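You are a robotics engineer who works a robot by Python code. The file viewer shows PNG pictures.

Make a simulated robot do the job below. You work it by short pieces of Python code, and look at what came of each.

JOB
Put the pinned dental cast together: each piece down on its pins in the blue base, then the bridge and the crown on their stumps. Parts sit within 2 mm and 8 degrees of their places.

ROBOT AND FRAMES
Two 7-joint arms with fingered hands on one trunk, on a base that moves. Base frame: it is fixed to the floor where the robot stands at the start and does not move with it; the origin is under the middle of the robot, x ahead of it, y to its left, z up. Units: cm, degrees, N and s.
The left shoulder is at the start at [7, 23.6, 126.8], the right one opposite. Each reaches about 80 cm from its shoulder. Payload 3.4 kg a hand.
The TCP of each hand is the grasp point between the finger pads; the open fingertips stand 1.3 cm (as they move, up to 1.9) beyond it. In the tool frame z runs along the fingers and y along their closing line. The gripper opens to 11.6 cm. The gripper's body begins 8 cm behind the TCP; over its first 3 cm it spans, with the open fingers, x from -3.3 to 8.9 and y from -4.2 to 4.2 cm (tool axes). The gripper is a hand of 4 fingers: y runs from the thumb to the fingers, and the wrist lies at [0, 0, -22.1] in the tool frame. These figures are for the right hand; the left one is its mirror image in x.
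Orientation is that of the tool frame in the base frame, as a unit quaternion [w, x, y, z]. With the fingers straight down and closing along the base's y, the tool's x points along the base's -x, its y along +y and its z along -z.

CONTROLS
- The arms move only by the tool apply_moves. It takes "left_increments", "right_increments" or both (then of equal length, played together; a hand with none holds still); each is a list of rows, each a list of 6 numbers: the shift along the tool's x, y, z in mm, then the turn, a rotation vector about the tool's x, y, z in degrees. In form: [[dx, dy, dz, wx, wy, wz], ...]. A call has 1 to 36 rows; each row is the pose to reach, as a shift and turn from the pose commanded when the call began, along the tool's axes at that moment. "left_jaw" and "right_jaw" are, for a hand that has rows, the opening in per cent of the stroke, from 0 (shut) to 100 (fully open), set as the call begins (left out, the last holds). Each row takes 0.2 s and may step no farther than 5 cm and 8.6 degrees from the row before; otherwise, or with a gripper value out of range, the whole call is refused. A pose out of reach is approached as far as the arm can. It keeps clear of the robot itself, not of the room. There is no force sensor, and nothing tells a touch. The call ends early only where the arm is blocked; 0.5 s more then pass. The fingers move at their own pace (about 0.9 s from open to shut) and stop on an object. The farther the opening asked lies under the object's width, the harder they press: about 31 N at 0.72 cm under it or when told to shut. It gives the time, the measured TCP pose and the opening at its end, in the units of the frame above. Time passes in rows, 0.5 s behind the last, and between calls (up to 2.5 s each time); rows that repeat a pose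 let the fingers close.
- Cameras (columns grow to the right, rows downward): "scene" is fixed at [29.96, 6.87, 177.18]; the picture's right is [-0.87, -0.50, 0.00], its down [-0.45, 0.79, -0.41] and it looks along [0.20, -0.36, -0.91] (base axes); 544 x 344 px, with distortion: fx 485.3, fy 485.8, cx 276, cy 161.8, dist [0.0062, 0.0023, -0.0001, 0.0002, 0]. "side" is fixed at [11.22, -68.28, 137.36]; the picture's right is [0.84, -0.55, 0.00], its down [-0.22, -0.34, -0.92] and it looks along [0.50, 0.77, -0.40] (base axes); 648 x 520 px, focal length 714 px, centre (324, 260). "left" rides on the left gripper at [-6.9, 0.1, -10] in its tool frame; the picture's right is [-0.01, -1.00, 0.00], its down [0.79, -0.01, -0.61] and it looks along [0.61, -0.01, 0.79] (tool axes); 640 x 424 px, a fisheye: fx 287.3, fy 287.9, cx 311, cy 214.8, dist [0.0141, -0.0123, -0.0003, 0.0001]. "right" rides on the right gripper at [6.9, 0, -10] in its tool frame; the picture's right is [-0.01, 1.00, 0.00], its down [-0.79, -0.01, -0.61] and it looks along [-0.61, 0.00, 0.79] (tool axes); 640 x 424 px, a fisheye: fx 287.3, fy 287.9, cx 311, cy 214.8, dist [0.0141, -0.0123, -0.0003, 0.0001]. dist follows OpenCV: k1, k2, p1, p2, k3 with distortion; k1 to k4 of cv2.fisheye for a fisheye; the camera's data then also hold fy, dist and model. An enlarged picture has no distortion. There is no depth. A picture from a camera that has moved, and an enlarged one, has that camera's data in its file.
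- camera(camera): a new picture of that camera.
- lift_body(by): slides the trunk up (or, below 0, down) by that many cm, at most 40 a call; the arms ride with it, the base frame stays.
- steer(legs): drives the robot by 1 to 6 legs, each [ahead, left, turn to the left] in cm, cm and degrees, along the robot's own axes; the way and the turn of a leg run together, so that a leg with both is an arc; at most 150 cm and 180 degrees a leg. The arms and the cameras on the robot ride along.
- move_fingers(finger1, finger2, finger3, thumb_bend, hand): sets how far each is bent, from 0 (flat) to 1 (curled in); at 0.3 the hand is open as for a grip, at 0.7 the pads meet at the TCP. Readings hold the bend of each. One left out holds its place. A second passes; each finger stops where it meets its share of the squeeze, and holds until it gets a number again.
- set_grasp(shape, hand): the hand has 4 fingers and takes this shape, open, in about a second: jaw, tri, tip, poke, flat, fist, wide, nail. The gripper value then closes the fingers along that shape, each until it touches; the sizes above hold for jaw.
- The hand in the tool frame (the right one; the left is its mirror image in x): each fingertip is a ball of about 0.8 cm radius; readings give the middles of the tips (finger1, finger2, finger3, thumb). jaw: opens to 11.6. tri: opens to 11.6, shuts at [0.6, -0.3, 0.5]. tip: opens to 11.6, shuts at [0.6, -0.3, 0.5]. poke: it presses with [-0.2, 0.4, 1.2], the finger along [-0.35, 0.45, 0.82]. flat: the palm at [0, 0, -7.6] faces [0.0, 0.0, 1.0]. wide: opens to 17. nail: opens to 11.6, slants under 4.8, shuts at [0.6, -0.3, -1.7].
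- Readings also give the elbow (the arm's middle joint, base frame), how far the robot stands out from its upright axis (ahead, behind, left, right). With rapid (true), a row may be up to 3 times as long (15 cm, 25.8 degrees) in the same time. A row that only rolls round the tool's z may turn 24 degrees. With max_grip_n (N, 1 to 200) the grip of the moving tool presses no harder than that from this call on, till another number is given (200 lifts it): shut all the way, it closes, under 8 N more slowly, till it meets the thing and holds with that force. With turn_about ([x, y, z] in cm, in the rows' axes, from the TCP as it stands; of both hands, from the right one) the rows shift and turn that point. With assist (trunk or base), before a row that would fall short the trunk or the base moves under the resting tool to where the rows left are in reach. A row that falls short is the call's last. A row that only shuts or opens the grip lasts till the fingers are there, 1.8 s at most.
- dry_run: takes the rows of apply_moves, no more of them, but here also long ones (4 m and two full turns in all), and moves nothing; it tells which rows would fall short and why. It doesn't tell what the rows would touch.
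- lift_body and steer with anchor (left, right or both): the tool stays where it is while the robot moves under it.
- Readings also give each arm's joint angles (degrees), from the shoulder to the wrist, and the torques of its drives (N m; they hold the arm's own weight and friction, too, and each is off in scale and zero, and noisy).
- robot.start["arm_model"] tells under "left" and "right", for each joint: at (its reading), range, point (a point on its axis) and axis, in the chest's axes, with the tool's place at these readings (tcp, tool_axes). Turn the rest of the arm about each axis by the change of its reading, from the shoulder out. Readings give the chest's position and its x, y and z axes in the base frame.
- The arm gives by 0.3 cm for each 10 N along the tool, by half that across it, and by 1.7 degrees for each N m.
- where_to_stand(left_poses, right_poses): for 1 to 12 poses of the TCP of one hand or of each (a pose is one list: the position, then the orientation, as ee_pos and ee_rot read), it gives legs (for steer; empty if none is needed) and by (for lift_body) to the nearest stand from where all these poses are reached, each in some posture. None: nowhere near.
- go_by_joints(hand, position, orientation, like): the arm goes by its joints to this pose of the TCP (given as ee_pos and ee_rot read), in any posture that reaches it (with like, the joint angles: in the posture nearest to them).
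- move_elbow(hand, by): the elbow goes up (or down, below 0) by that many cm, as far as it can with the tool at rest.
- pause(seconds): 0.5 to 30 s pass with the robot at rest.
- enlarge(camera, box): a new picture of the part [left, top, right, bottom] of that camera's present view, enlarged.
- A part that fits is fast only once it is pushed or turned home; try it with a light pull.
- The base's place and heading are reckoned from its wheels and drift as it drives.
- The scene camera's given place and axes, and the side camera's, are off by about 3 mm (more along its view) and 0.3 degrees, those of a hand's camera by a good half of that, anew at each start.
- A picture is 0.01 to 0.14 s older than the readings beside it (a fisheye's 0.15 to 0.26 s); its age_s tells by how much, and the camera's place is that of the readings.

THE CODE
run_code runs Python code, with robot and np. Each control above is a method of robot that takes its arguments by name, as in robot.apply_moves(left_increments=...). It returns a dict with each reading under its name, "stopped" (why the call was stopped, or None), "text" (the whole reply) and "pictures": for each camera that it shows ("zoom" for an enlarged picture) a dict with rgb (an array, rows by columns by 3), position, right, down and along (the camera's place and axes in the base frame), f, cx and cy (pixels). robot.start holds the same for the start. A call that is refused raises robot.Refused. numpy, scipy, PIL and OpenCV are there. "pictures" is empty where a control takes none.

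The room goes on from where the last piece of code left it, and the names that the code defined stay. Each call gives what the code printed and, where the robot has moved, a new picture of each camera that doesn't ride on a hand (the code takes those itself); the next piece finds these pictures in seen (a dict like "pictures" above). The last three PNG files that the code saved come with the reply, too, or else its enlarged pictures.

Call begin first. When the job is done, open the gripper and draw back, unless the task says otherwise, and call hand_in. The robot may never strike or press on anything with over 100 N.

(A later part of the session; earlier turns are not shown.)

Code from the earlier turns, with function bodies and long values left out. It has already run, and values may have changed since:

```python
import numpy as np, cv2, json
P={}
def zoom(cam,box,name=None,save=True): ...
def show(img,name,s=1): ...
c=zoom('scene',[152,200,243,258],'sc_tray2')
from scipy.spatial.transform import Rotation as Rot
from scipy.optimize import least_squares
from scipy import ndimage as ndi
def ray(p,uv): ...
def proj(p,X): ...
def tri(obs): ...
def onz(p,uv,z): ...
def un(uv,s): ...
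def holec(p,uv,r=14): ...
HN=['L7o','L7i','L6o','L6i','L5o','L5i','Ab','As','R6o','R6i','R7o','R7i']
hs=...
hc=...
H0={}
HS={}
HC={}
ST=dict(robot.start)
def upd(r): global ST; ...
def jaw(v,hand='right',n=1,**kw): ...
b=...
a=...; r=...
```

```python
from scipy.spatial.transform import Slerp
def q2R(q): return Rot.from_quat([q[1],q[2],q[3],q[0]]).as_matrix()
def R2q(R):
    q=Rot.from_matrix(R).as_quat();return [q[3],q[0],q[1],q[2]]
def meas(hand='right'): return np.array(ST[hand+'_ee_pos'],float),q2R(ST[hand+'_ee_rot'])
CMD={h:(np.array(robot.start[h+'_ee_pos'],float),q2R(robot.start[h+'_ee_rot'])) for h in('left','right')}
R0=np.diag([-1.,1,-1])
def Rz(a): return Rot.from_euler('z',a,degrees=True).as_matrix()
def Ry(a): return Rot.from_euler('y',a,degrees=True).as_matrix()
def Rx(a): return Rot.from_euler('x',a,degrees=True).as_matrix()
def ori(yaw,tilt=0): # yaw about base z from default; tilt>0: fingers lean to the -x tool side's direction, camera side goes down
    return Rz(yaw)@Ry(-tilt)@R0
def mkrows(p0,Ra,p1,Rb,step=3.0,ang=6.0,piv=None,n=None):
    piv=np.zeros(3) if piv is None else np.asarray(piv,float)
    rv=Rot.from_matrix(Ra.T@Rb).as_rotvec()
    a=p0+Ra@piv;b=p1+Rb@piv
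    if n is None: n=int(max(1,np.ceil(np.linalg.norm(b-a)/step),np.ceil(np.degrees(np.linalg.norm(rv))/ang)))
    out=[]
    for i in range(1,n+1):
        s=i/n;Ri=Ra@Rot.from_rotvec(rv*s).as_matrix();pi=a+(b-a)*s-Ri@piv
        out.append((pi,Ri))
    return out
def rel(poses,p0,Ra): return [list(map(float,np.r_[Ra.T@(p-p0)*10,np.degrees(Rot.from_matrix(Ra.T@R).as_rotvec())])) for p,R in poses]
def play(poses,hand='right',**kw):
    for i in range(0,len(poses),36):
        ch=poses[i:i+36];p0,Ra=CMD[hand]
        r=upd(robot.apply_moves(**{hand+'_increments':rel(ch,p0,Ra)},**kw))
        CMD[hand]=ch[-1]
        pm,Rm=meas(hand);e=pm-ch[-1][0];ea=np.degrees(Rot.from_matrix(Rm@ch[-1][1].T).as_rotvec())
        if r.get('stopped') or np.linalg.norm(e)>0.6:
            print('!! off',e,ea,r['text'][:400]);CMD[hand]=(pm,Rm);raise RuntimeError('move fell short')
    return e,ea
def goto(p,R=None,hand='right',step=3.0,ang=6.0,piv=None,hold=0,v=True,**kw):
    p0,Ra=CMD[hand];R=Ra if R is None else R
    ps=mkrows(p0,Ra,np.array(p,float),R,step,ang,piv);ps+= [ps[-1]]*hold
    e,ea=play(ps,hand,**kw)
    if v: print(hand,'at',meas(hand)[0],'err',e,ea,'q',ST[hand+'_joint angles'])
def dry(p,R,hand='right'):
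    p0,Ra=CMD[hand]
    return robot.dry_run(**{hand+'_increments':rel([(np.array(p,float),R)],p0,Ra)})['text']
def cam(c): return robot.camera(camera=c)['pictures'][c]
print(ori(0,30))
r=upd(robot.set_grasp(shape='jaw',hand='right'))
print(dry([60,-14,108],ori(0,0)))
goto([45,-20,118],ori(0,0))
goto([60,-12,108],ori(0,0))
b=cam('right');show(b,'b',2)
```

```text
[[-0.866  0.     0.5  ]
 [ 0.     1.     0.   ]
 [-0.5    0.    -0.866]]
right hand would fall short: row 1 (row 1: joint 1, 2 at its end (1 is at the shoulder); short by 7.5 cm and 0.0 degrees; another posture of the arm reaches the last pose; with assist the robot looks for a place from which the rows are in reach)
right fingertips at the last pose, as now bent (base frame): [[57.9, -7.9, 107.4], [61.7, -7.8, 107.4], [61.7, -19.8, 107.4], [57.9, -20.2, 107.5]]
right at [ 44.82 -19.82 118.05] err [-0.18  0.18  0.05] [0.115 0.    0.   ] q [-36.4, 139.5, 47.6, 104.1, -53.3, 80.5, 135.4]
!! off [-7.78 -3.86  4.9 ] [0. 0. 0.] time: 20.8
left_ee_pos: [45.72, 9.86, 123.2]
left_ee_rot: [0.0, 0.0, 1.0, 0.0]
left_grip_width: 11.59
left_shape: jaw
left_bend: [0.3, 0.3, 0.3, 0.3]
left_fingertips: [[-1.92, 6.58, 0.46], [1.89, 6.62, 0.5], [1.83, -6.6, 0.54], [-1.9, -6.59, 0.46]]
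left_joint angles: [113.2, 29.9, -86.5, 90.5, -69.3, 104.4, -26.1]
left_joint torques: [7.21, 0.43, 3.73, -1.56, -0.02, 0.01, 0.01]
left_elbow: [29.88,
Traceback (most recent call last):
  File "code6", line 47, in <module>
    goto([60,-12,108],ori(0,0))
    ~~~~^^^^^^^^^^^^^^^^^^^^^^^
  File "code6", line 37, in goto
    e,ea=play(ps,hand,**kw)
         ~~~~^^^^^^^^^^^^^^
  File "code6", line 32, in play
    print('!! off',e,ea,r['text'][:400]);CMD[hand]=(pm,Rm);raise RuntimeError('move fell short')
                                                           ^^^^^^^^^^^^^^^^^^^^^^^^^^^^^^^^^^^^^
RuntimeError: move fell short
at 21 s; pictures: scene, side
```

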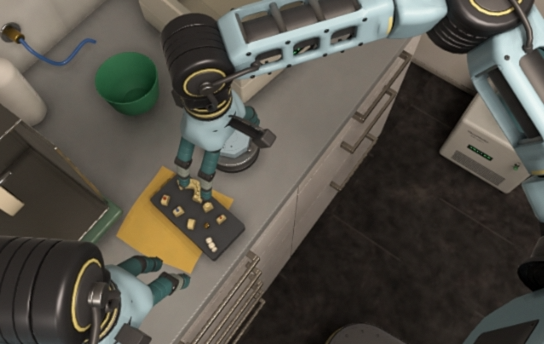

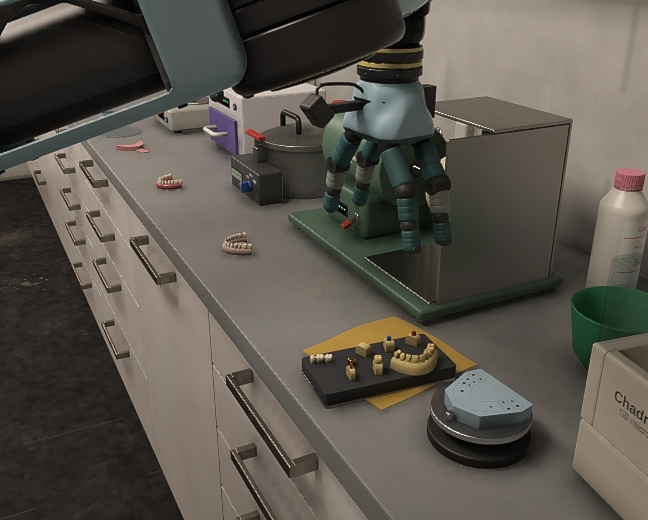

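```python
print(ST['right_joint angles'],ST['right_ee_pos'],ST['right_elbow'],ST['chest position'],ST['trunk travel left (down, up)'])
AM=robot.start['arm_model']
def fk(q,hand='right',chest=None):
    m=AM[hand];R=np.eye(3);t=np.zeros(3);pts=[]
    for i in range(7):
        a=np.array(m['axis'][i]);a=a/np.linalg.norm(a);p=np.array(m['point'][i])
        pts.append(R@p+t)
        Ri=Rot.from_rotvec(a*np.radians(q[i]-m['at'][i])).as_matrix()
        t=t+R@(p-Ri@p);R=R@Ri
    c=np.array(ST['chest position'] if chest is None else chest);C=np.array(ST['chest axes']).T
    return c+C@(R@np.array(m['tcp'])+t), C@R@np.array(m['tool_axes']).T, [c+C@x for x in pts]
print(fk(ST['right_joint angles'])[:2])
def ik(p,R,q0,hand='right',w=0.0,chest=None):
    rg=np.array(AM[hand]['range']);mid=rg.mean(1);half=(rg[:,1]-rg[:,0])/2
    def f(q):
        pp,RR,_=fk(q,hand,chest)
        return np.r_[pp-p,np.degrees(Rot.from_matrix(RR@R.T).as_rotvec())*0.3,w*((q-mid)/half)**3,1e-4*(q-q0)]
    s=least_squares(f,np.clip(q0,rg[:,0]+.1,rg[:,1]-.1),bounds=(rg[:,0],rg[:,1]))
    return s.x,np.linalg.norm(s.fun[:6]),(np.minimum(s.x-rg[:,0],rg[:,1]-s.x)).min()
def iks(p,R,hand='right',N=14,chest=None):
    rg=np.array(AM[hand]['range']);rs=np.random.RandomState(0);out=[]
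    for k in range(N):
        q,e,m=ik(np.array(p,float),R,rs.uniform(rg[:,0],rg[:,1]),hand,0.1,chest)
        if e<0.1 and not any(np.abs(q-o[0]).max()<8 for o in out): out.append((q,m))
    for q,m in sorted(out,key=lambda o:-o[1]): print(np.round(q),round(m),'elbow',np.round(fk(q,hand,chest)[2][3]))
    return out
for p,R in [([60,-12,108],ori(0,0)),([60,-23,97],ori(10,30)),([60,-9,94],ori(-30,30)),([60,-9,94],ori(180,30))]:
    print(p);iks(p,R)
```

```text
[-66.1, 146.5, 71.2, 85.1, -69.9, 86.9, 137.6] [52.22, -15.86, 112.9] [29.49, -36.17, 135.9] [0.41, -0.08, 126.84] [-77.5, 16.5]
(array([ 52.118, -15.765, 113.046]), array([[-1.   , -0.003,  0.   ],
       [-0.003,  1.   , -0.001],
       [-0.   , -0.001, -1.   ]]))
[60, -12, 108]
[  99.   15. -101.   53.  -78.   88.  127.] 27 elbow [ 34. -28. 131.]
[ 95.  15. -93.  53.  95. -91. -53.] 24 elbow [ 34. -28. 129.]
[60, -23, 97]
[ 58.  50. -66.  95.  53. -64. -55.] 49 elbow [ 24. -43. 117.]
[  64.   51.  -74.   95. -124.   61.  127.] 40 elbow [ 25. -43. 119.]
[ 30. -22.  22.  95. 164.  89.  59.] 0 elbow [ 22. -14. 106.]
[-66. 142.  36.  95.  79. -30. -35.] 0 elbow [ 29. -39. 134.]
[60, -9, 94]
[ 73.  15. -90.  74.  45. -82.   4.] 33 elbow [ 33. -28. 119.]
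[  91.   11. -117.   74. -113.   68. -166.] 6 elbow [ 35. -26. 126.]
[ 31. -17. -17.  74. 152.  89. 138.] 6 elbow [ 23. -15. 106.]
[  56.   11.  -65.   74. -156.   91.  172.] 0 elbow [ 30. -26. 113.]
[60, -9, 94]
at 21 s; pictures: none, as the robot has not moved
```

```python
def gj(p,R,like,hand='right'):
    r=upd(robot.go_by_joints(hand=hand,position=list(map(float,p)),orientation=list(map(float,R2q(R))),like=list(map(float,like))))
    CMD[hand]=(np.array(p,float),R);print(hand,'at',meas(hand)[0],ST[hand+'_joint angles'],ST[hand+'_elbow'])
goto([40,-24,120],ori(0,0))
o=iks([42,-24,118],ori(0,0))
```

```text
right at [ 40.18 -24.06 120.04] err [ 0.18 -0.06  0.04] [0.115 0.    0.   ] q [-43.0, 120.9, 64.8, 114.0, -62.7, 95.7, 141.0]
[-33. 128.  46. 111. 122. -85. -45.] 19 elbow [ 19. -44. 141.]
[ 123.   59. -104.  111.  -69.   98.  141.] 17 elbow [ 21. -46. 135.]
[-28. 132.  40. 111. -55.  81. 133.] 15 elbow [ 18. -43. 143.]
[ 118.   60.  -98.  111.  109. -100.  -38.] 15 elbow [ 21. -46. 134.]
at 23 s; pictures: scene, side
```

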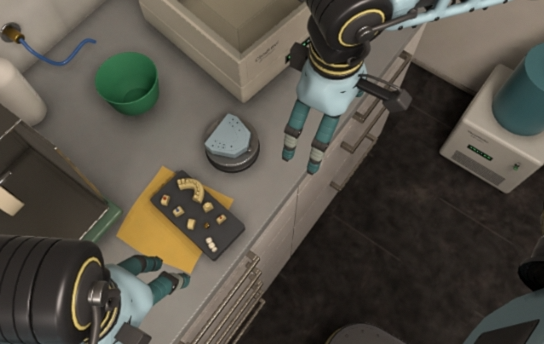

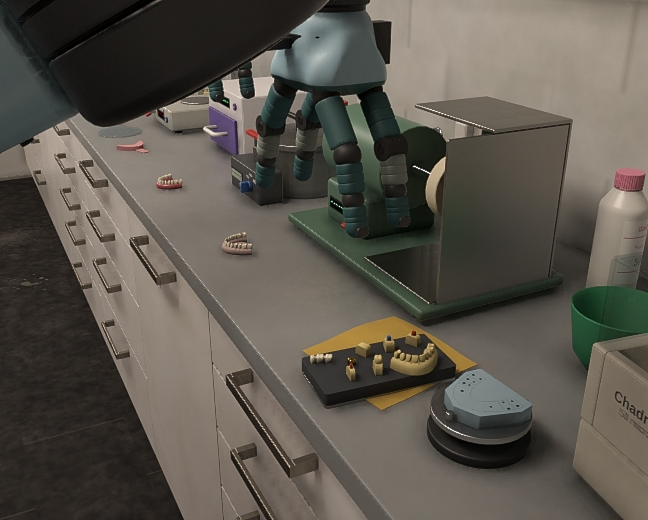

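```python
gj([42,-24,118],ori(0,0),[118,60,-98,111,109,-100,-38])
print(dry([62,-10,104],ori(0,20)))
```

```text
right at [ 42.03 -23.99 118.08] [113.4, 60.4, -92.4, 112.0, 107.6, -102.0, -36.8] [21.72, -46.06, 133.03]
every row is in reach
right fingertips at the last pose, as now bent (base frame): [[60.4, -3.4, 103.0], [63.9, -3.4, 104.3], [63.9, -16.6, 104.3], [60.4, -16.6, 102.9]]
at 28 s; pictures: scene, side
```

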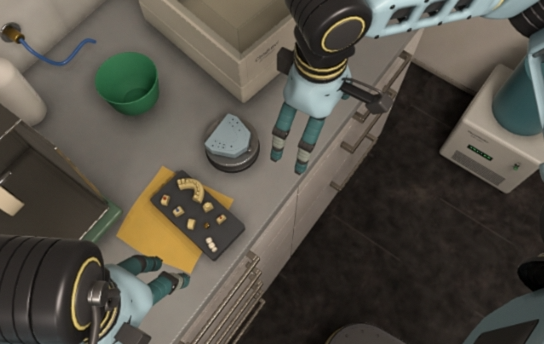

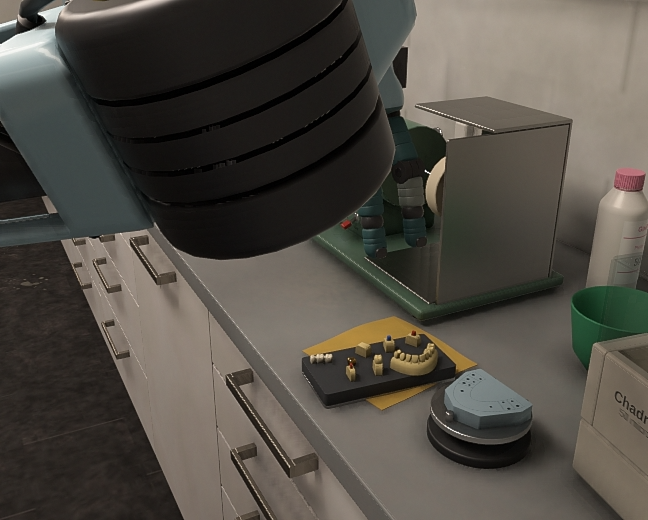

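```python
goto([55,-13,108],ori(0,10))
goto([63,-10,101],ori(0,10))
b=cam('right');show(b,'b',2);P['h1']=b
z=zoom('right',[260,90,380,170]);print({k:v for k,v in z.items() if k!='rgb'},z['rgb'].shape);show(z,'a',2)
```

```text
right at [ 54.71 -12.98 107.96] err [-0.29  0.02 -0.04] [ 0.01   0.244 -0.114] q [101.8, 33.1, -100.1, 89.4, 91.6, -81.0, -33.8]
right at [ 62.88  -9.97 101.07] err [-0.12  0.03  0.07] [ 0.02   0.244 -0.228] q [91.0, 14.4, -100.0, 56.2, 89.5, -74.9, -47.2]
{'position': array([ 54.38,  -9.94, 109.75]), 'right': array([0.011, 1.   , 0.001]), 'down': array([ 0.68 , -0.008,  0.733]), 'along': array([ 0.733, -0.008, -0.68 ]), 'f': 1414.3, 'cx': 270.3, 'cy': 763.8, 'age_s': 0.209} (640, 640, 3)
at 31 s; pictures: scene, side, b.png, a.png
```

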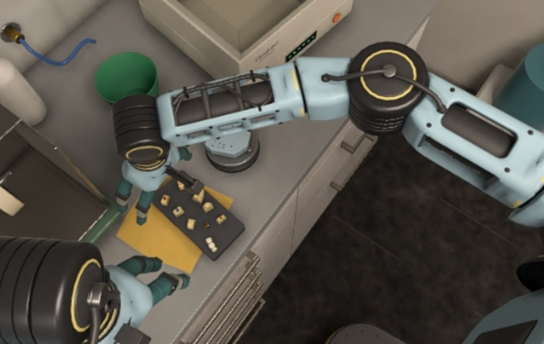

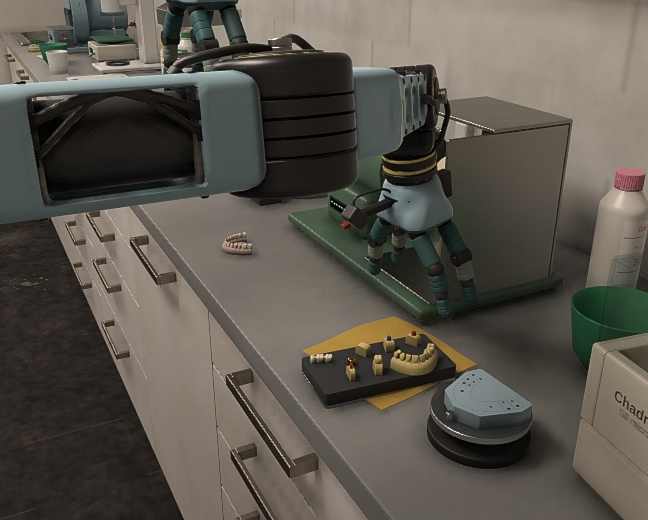

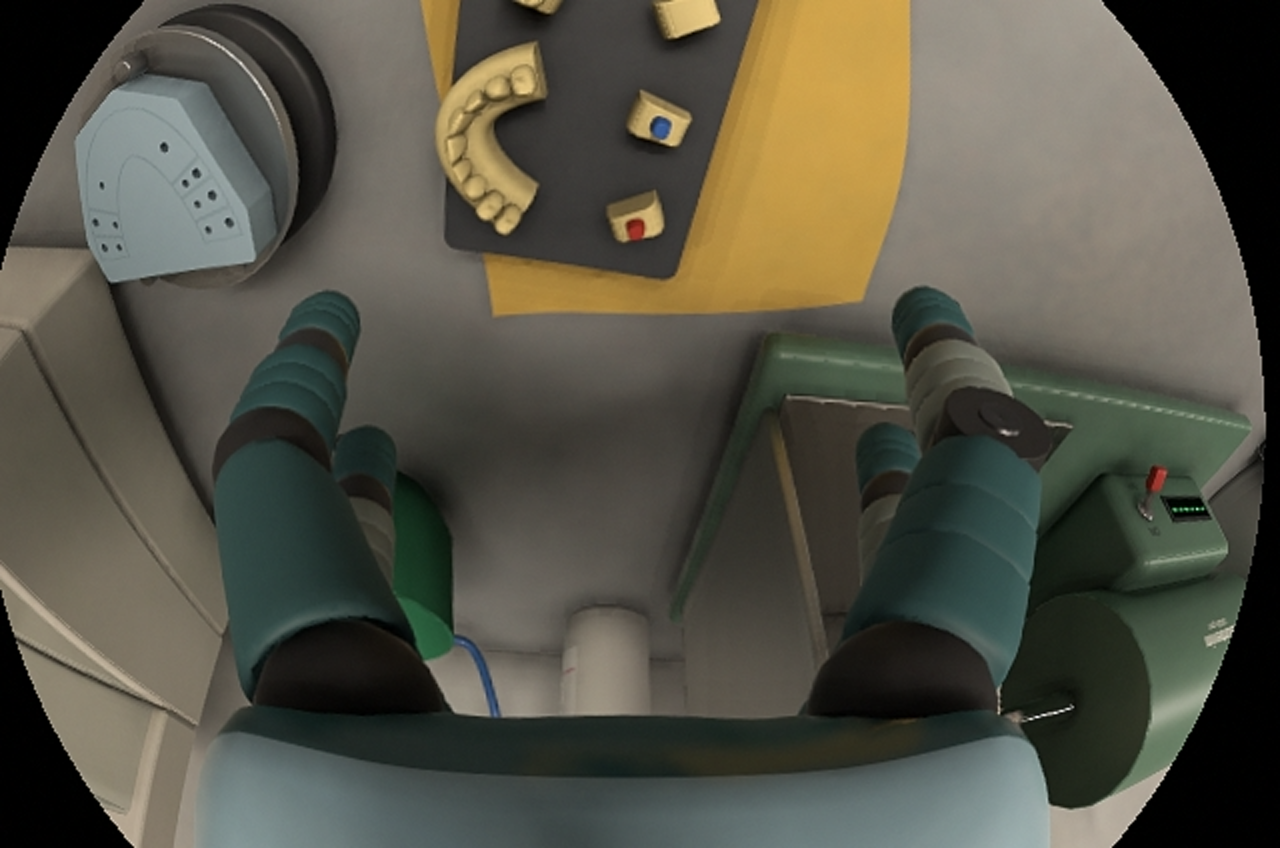

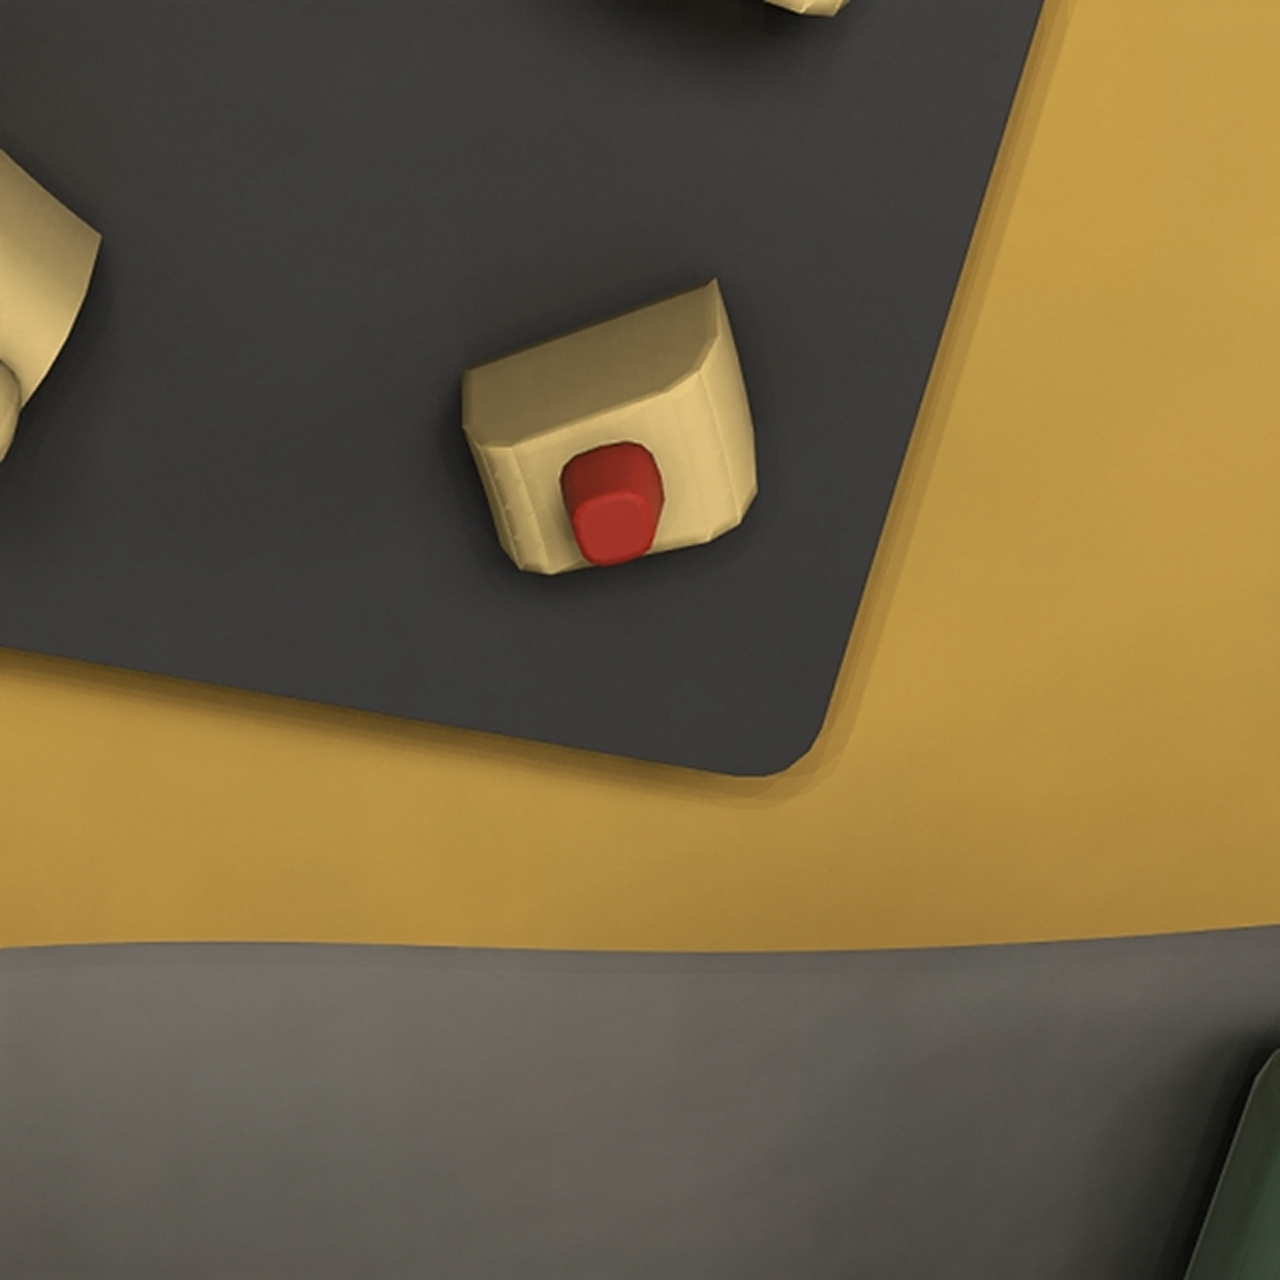

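```python
def fish(p,X):
    d=np.asarray(X,float)-p['position'];x,y,z=d@p['right'],d@p['down'],d@p['along']
    r=np.hypot(x,y);th=np.arctan2(r,z);k=[0.0141,-0.0123,-0.0003,0.0001]
    td=th*(1+k[0]*th**2+k[1]*th**4+k[2]*th**6+k[3]*th**8)
    return np.array([311+287.3*td*x/r,214.8+287.9*td*y/r])
CAMT={'right':dict(pos=np.array([6.9,0,-10.]),right=np.array([-0.01,1,0]),down=np.array([-0.795,-0.008,-0.606]),along=np.array([-0.606,-0.006,0.795])),
      'left':dict(pos=np.array([-6.9,0.1,-10.]),right=np.array([-0.01,-1,0]),down=np.array([0.795,-0.01,-0.606]),along=np.array([0.606,-0.01,0.795]))}
def hcam(hand='right'):
    p,R=meas(hand);c=CAMT[hand];return dict(position=p+R@c['pos'],right=R@c['right'],down=R@c['down'],along=R@c['along'])
def look(c,X,half,name=None):
    if c in('left','right'): uv=fish(hcam(c),X);W,Hh=640,424;hw=hh=half
    elif c=='side': uv=proj(dict(P['side_base'],f=714,cx=324,cy=260),X);W,Hh=648,520;hw=half;hh=half*520/648
    else: uv=proj(dict(P['sc_base'],f=485.5,cx=276,cy=161.8),X);W,Hh=544,344;hw=half;hh=half*344/544
    u=min(max(uv[0],hw),W-hw);v=min(max(uv[1],hh),Hh-hh)
    p=zoom(c,[int(round(u-hw)),int(round(v-hh)),int(round(u+hw)),int(round(v+hh))],name);return p
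def tile(ims,name,cols=2,s=1):
    ims=[i['rgb'] if isinstance(i,dict) else i for i in ims]
    h=max(i.shape[0] for i in ims);w=max(i.shape[1] for i in ims);rows=-(-len(ims)//cols)
    T=np.zeros((rows*h,cols*w,3),np.uint8)
    for k,i in enumerate(ims): T[k//cols*h:k//cols*h+i.shape[0],k%cols*w:k%cols*w+i.shape[1]]=i
    show(T,name,s)
PC={'redbig':[62.8,-9.4,92.7],'blue':[59.5,-8.7,92.7],'blank':[56.1,-8.0,92.7],'tooth':[55.3,-12.1,92.7],'redsm':[51.9,-11.4,92.7],'crown':[53.6,-9.1,92.5],'bridge':[50.9,-6.5,92.5],'arch':[60,-13.3,93]}
goto([62.5,-10,97.5],ori(0,0),hold=2)
ims=[look('right',PC[n],40,'t1_'+n) for n in('redbig','blue','blank','tooth')]
tile(ims,'a')
print([ (round(i['f']),i['rgb'].shape) for i in ims],ims[0]['position'])
goto([57,-10,97.5],ori(0,0),hold=2)
ims=[look('right',PC[n],40,'t2_'+n) for n in('redsm','crown','bridge','tooth')]
tile(ims,'b')
```

```text
right at [62.44 -9.82 97.6 ] err [-0.06  0.18  0.1 ] [ 0.115 -0.229 -0.115] q [85.2, 2.8, -97.9, 31.9, 94.1, -81.3, -60.7]
[(2174, (640, 640, 3)), (1901, (640, 640, 3)), (1439, (640, 640, 3)), (1407, (640, 640, 3))] [ 55.59  -9.97 107.5 ]
right at [56.87 -9.87 97.56] err [-0.13  0.13  0.06] [ 0.115 -0.115 -0.115] q [87.7, 18.3, -100.2, 64.6, 92.5, -78.9, -43.6]
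at 35 s; pictures: scene, side, a.png, b.png
```

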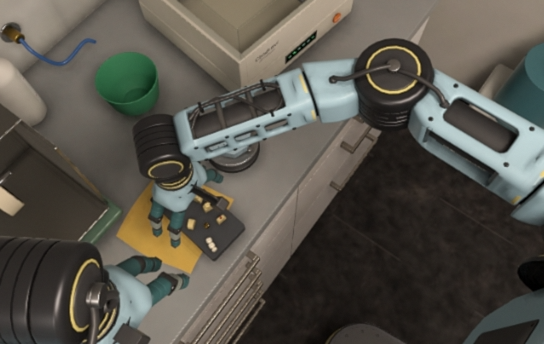

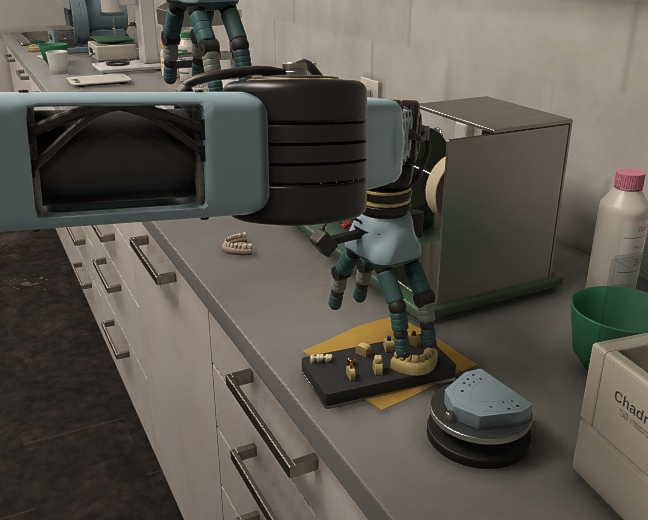

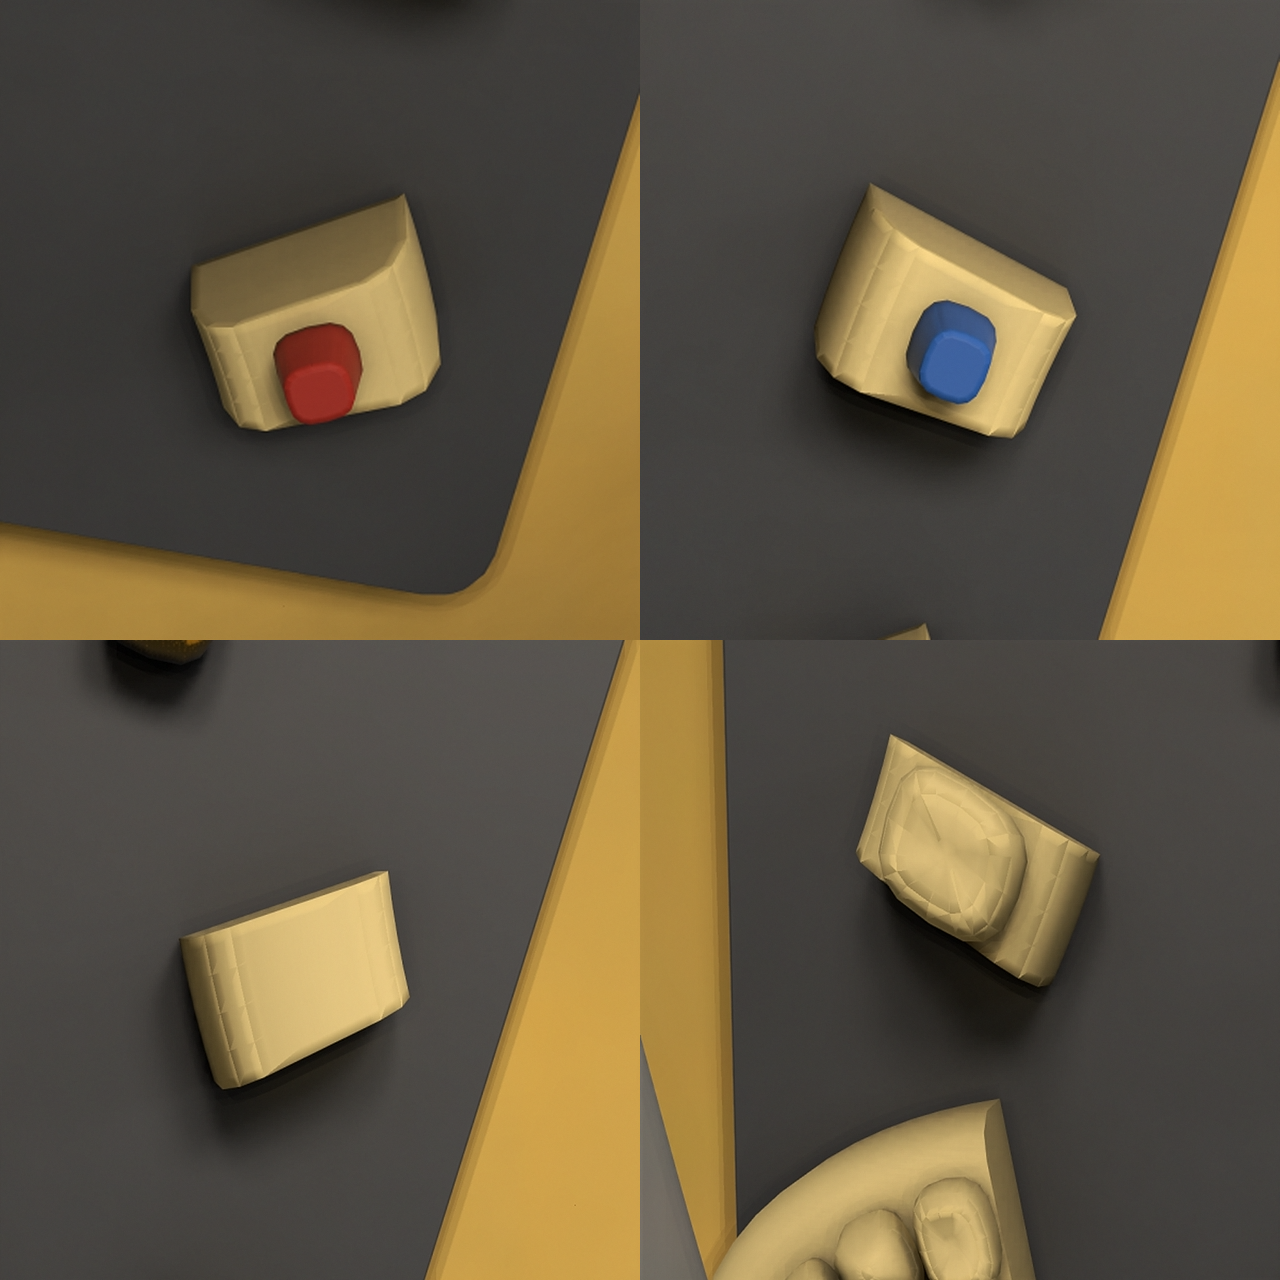

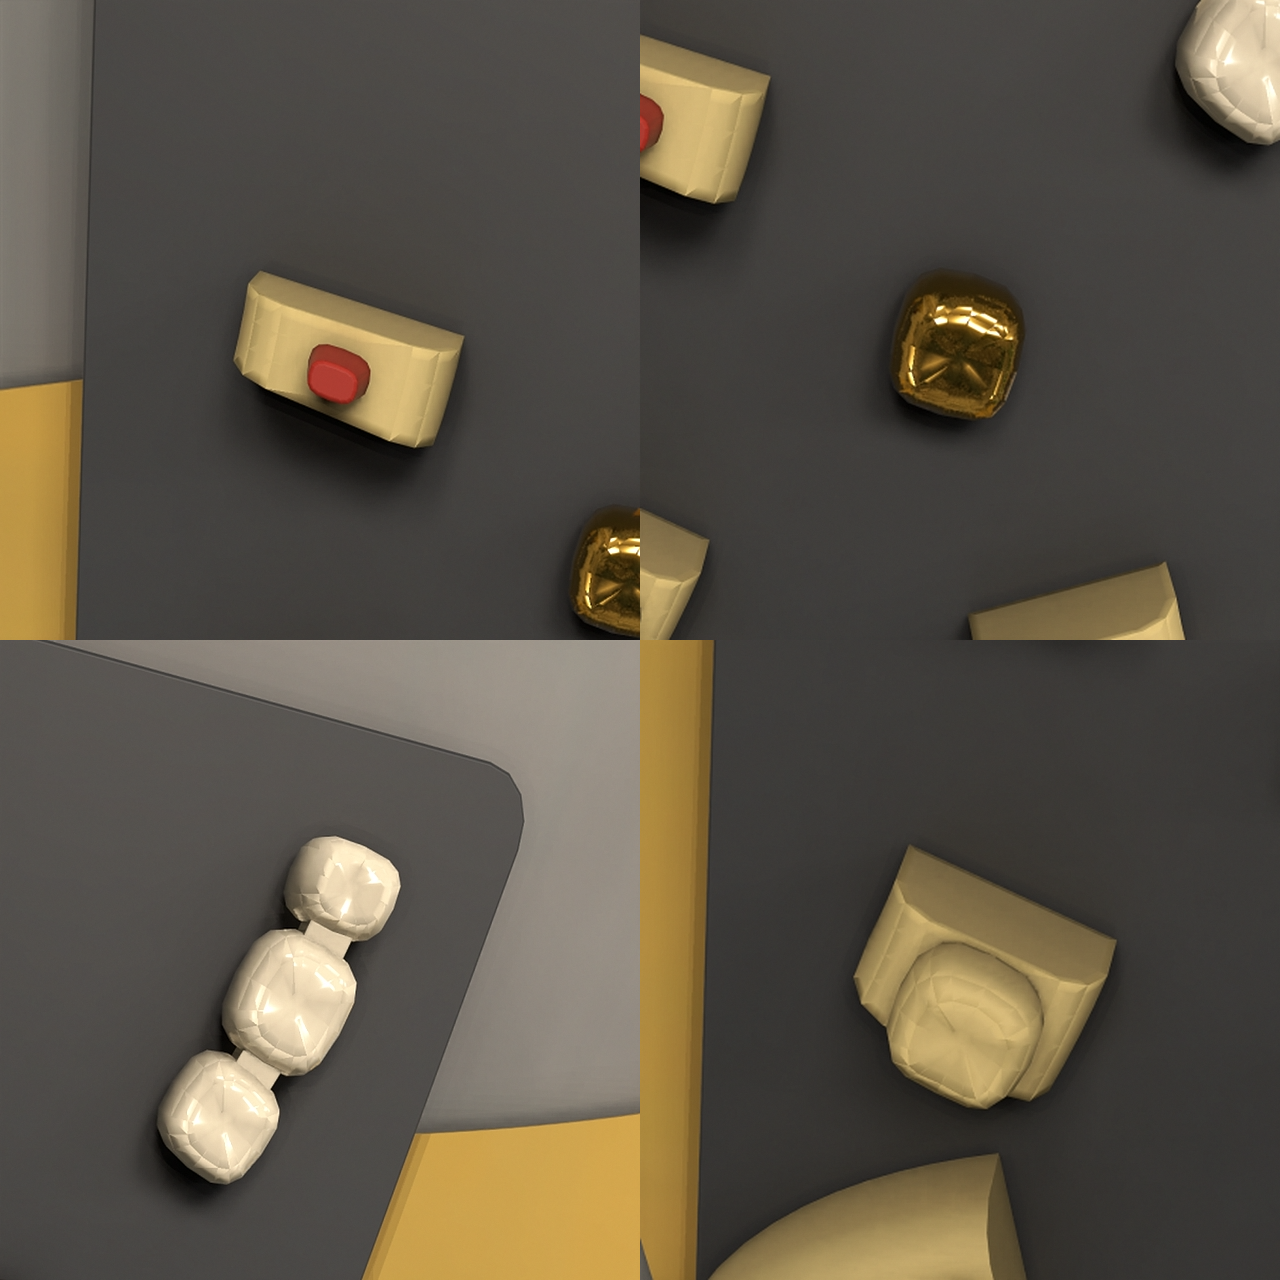

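```python
def rect(p,c,z,half=1.6,ppc=200,grid=True,yaw=0):
    # top view: picture right = +y(base) rotated by yaw, picture down = +x
    n=int(2*half*ppc);a=(np.arange(n)-(n-1)/2)/ppc
    yy,xx=np.meshgrid(a,a);Rr=Rz(yaw)
    X=np.stack([xx,yy,0*xx],-1)@Rr.T+np.array([c[0],c[1],z])
    uv=proj(p,X).astype(np.float32);im=cv2.remap(p['rgb'],uv[...,0],uv[...,1],cv2.INTER_CUBIC)
    if grid:
        for k in np.arange(-int(half*2),int(half*2)+1)/2:
            i=int(round((n-1)/2+k*ppc))
            if 0<=i<n:
                im[i,::6]=(0,255,255);im[::6,i]=(0,255,255)
    return im
tile([rect(P['t1_redbig'],PC['redbig'],93.1),rect(P['t1_blue'],PC['blue'],93.1),rect(P['t1_blank'],PC['blank'],93.1),rect(P['t1_tooth'],PC['tooth'],93.1)],'a')
tile([rect(P['t2_redsm'],PC['redsm'],93.1),rect(P['t2_crown'],PC['crown'],92.6),rect(P['t2_bridge'],PC['bridge'],92.6),rect(P['t2_tooth'],PC['tooth'],93.1)],'b')
goto([57,-12,102],ori(0,0),v=False)
goto([61,-25.5,100],ori(0,0),hold=2)
z=look('right',[59,-25.5,95.24],85,'hb1');show(rect(z,[58.5,-25.5],95.24,4.5,140),'c')
```

```text
right at [ 60.86 -25.53  99.9 ] err [-0.14 -0.03 -0.1 ] [ 0.115 -0.229 -0.115] q [88.3, 31.1, -97.0, 55.4, 93.2, -82.3, -65.7]
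at 38 s; pictures: scene, side, a.png, b.png, c.png
```

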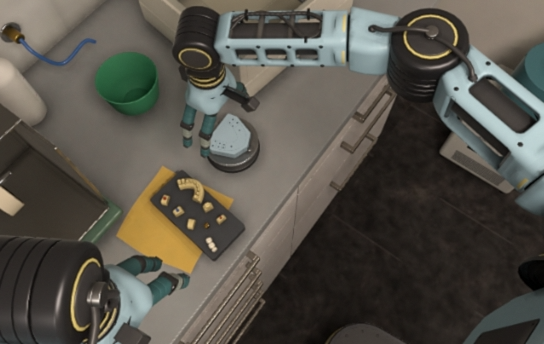

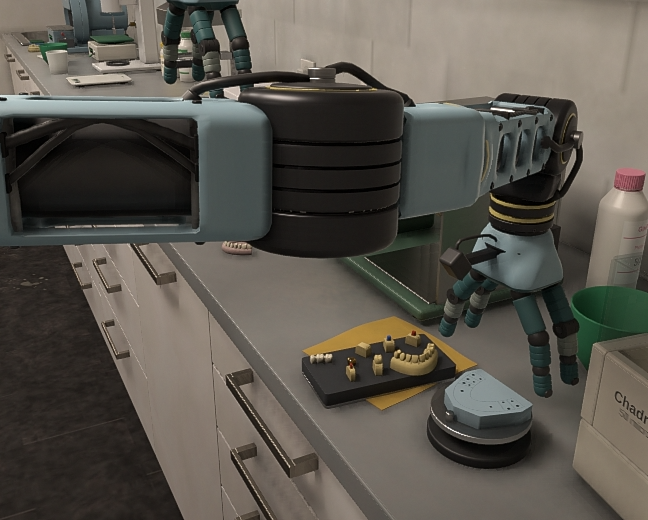

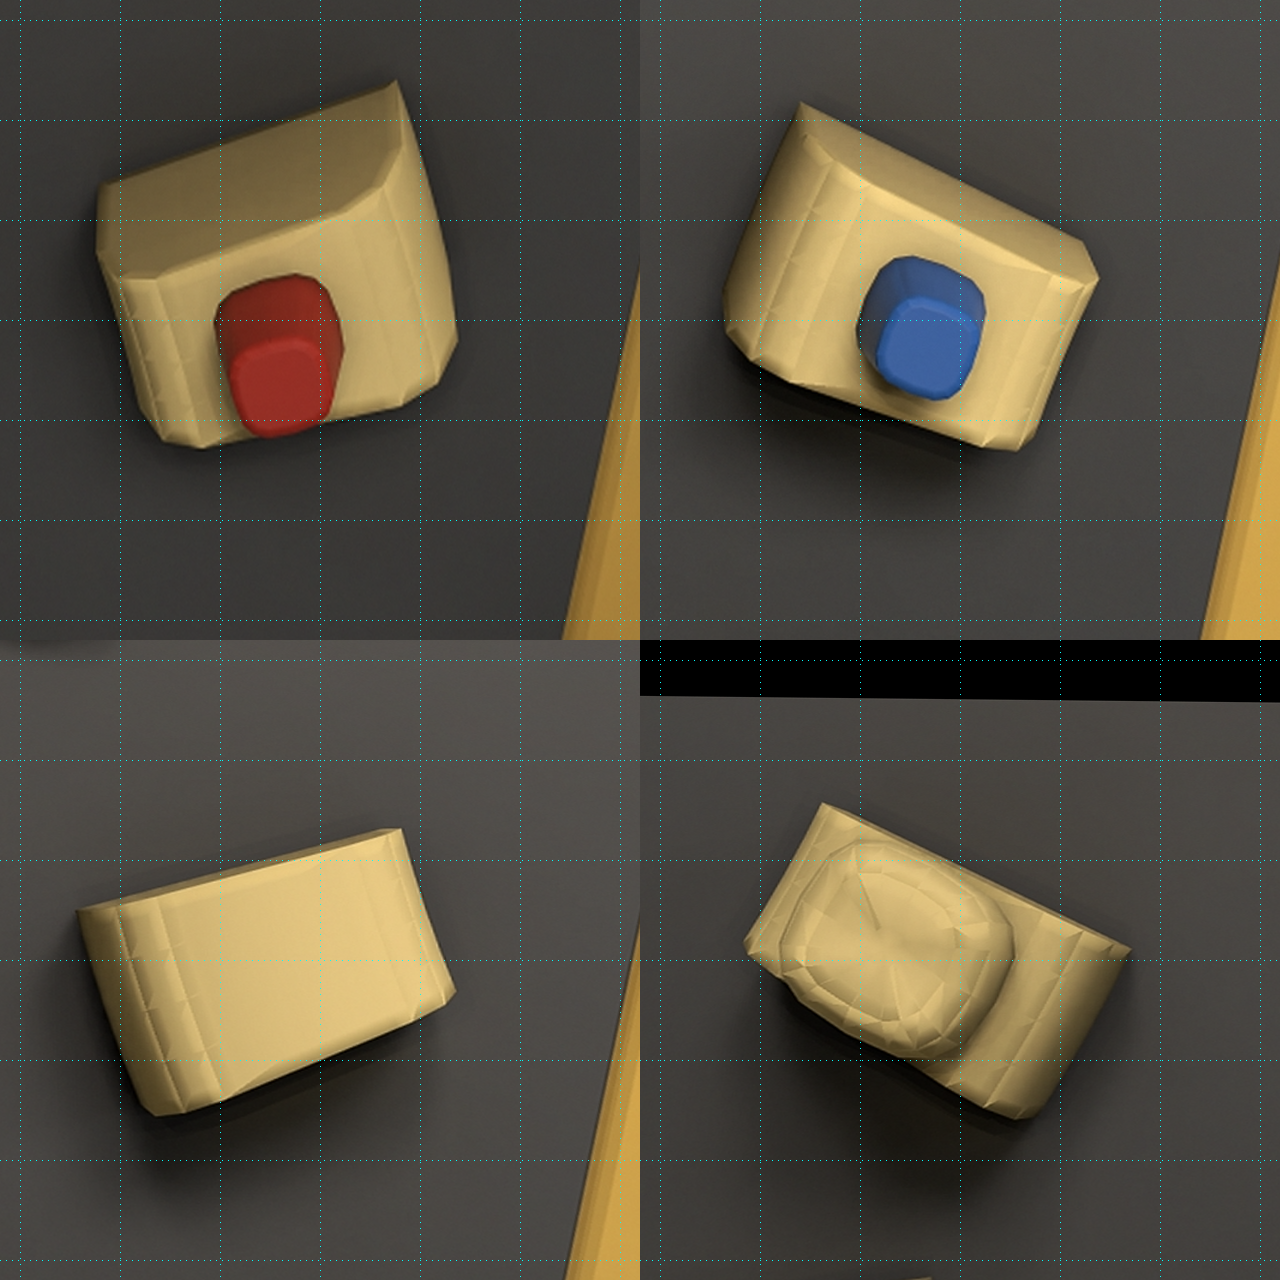

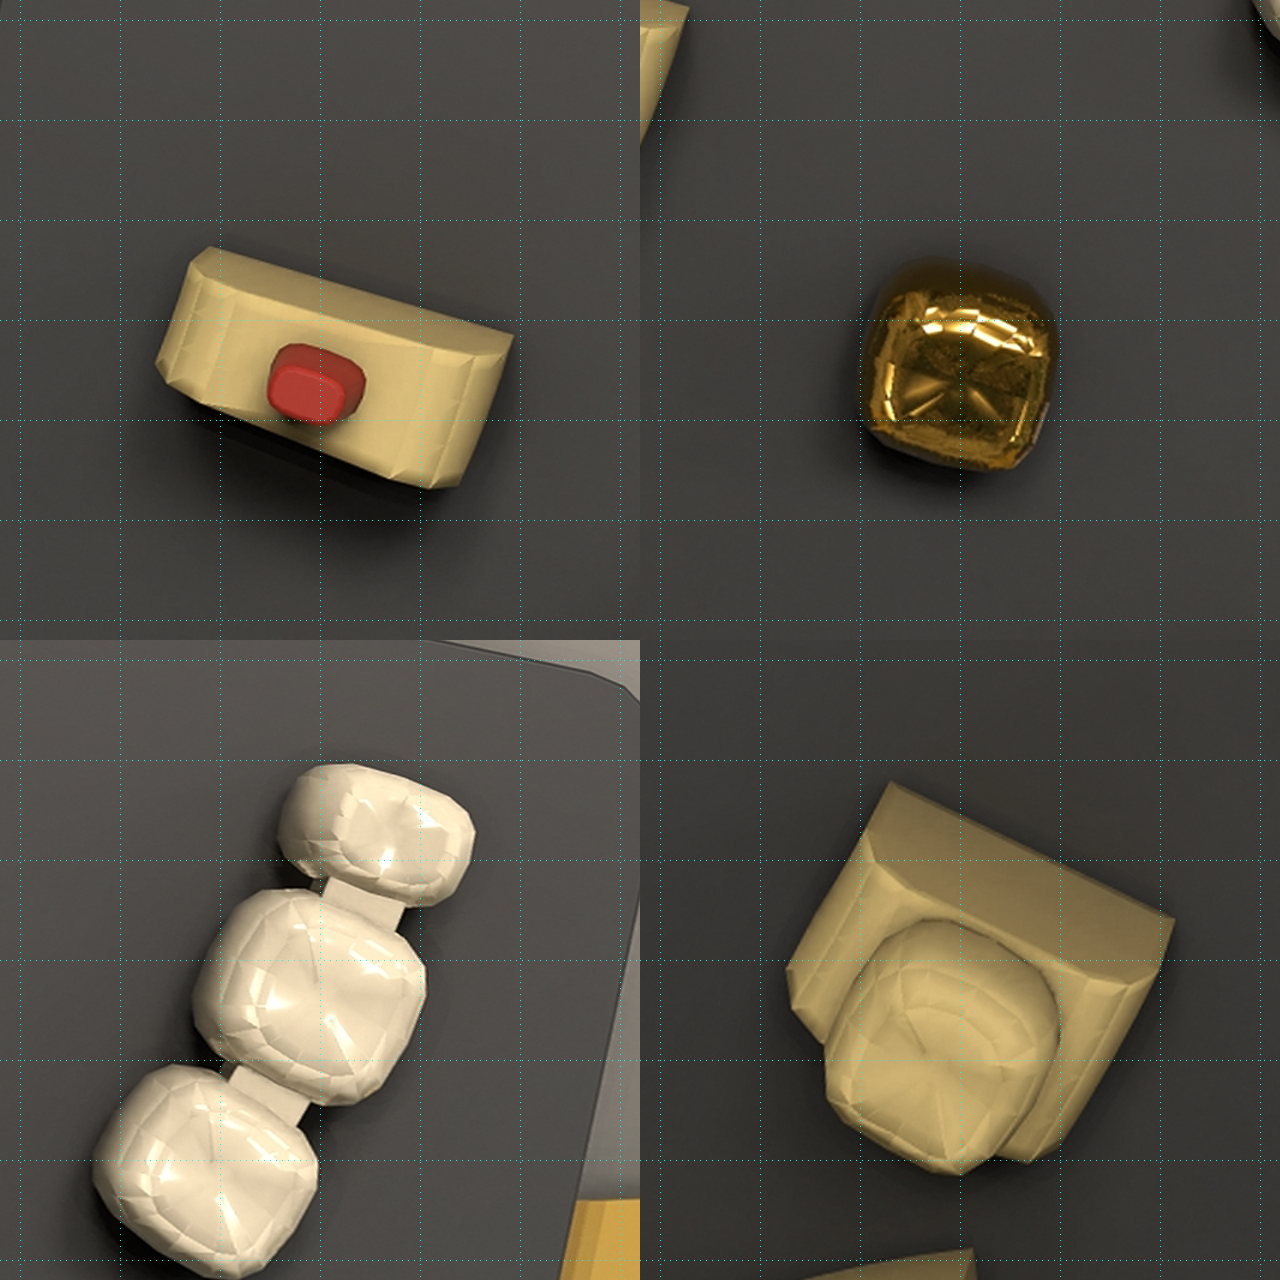

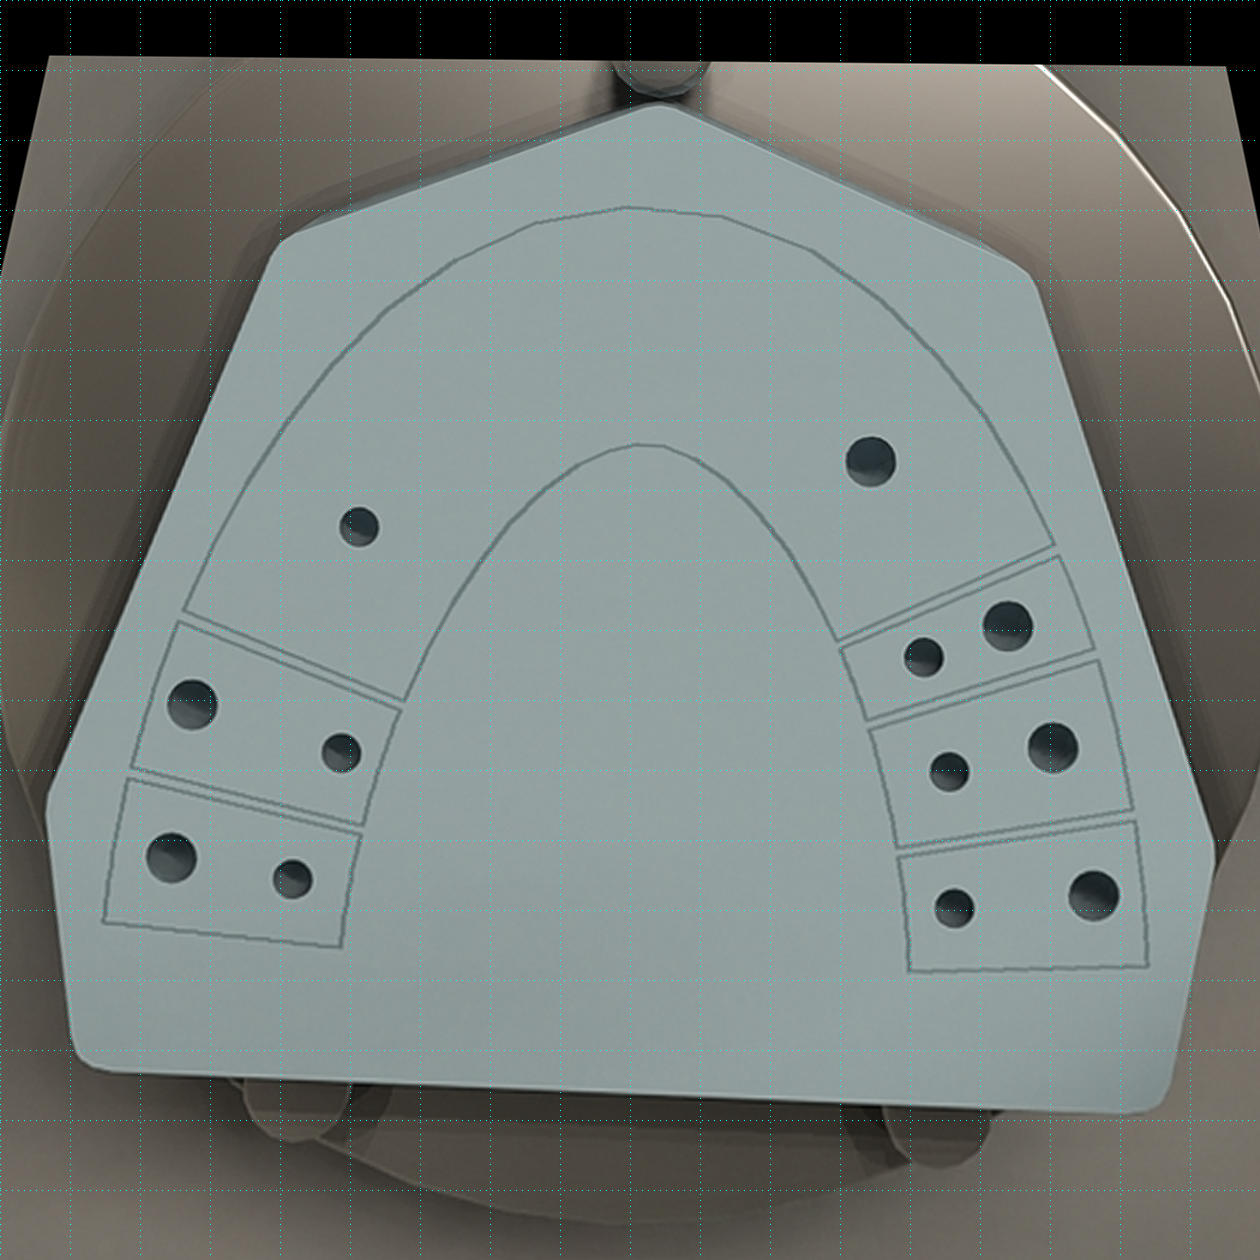

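```python
goto([56,-20,106],ori(0,0),v=False)
goto([52,-16,106],ori(52,0),v=False)
ims=[]
def tips(hand='right'):
    p,R=meas(hand);return p+np.array(ST[hand+'_fingertips'])@R.T
for sh in('jaw','tip','tri','nail'):
    upd(robot.set_grasp(shape=sh,hand='right'))
    r=jaw(15,n=6);print(sh,r['right_grip_width'],r['right_fingertips'],r['right_bend'])
    ims.append(look('side',tips().mean(0)+[0,0,1.5],54,'f_'+sh))
tile(ims,'a')
```

```text
jaw 1.66 [[1.9, 1.71, 0.47], [-1.87, 1.68, 0.51], [-1.95, -1.57, 0.45], [1.93, -1.68, 0.5]] [0.64, 0.64, 0.64, 0.64]
tip 1.66 [[1.92, 1.61, 0.4], [-1.88, 1.73, 0.53], [-1.89, -1.69, 0.56], [1.96, -1.55, 0.47]] [0.64, 0.64, 0.64, 0.65]
tri 1.69 [[1.92, 1.72, 0.49], [-1.85, 1.69, 0.48], [-1.88, -1.6, 0.52], [1.93, -1.62, 0.57]] [0.64, 0.64, 0.64, 0.64]
nail 1.72 [[1.85, 1.75, -1.82], [-1.89, 1.71, -1.72], [-1.93, -1.65, -1.68], [1.92, -1.72, -1.66]] [0.7, 0.7, 0.7, 0.48]
at 57 s; pictures: scene, side, a.png
```

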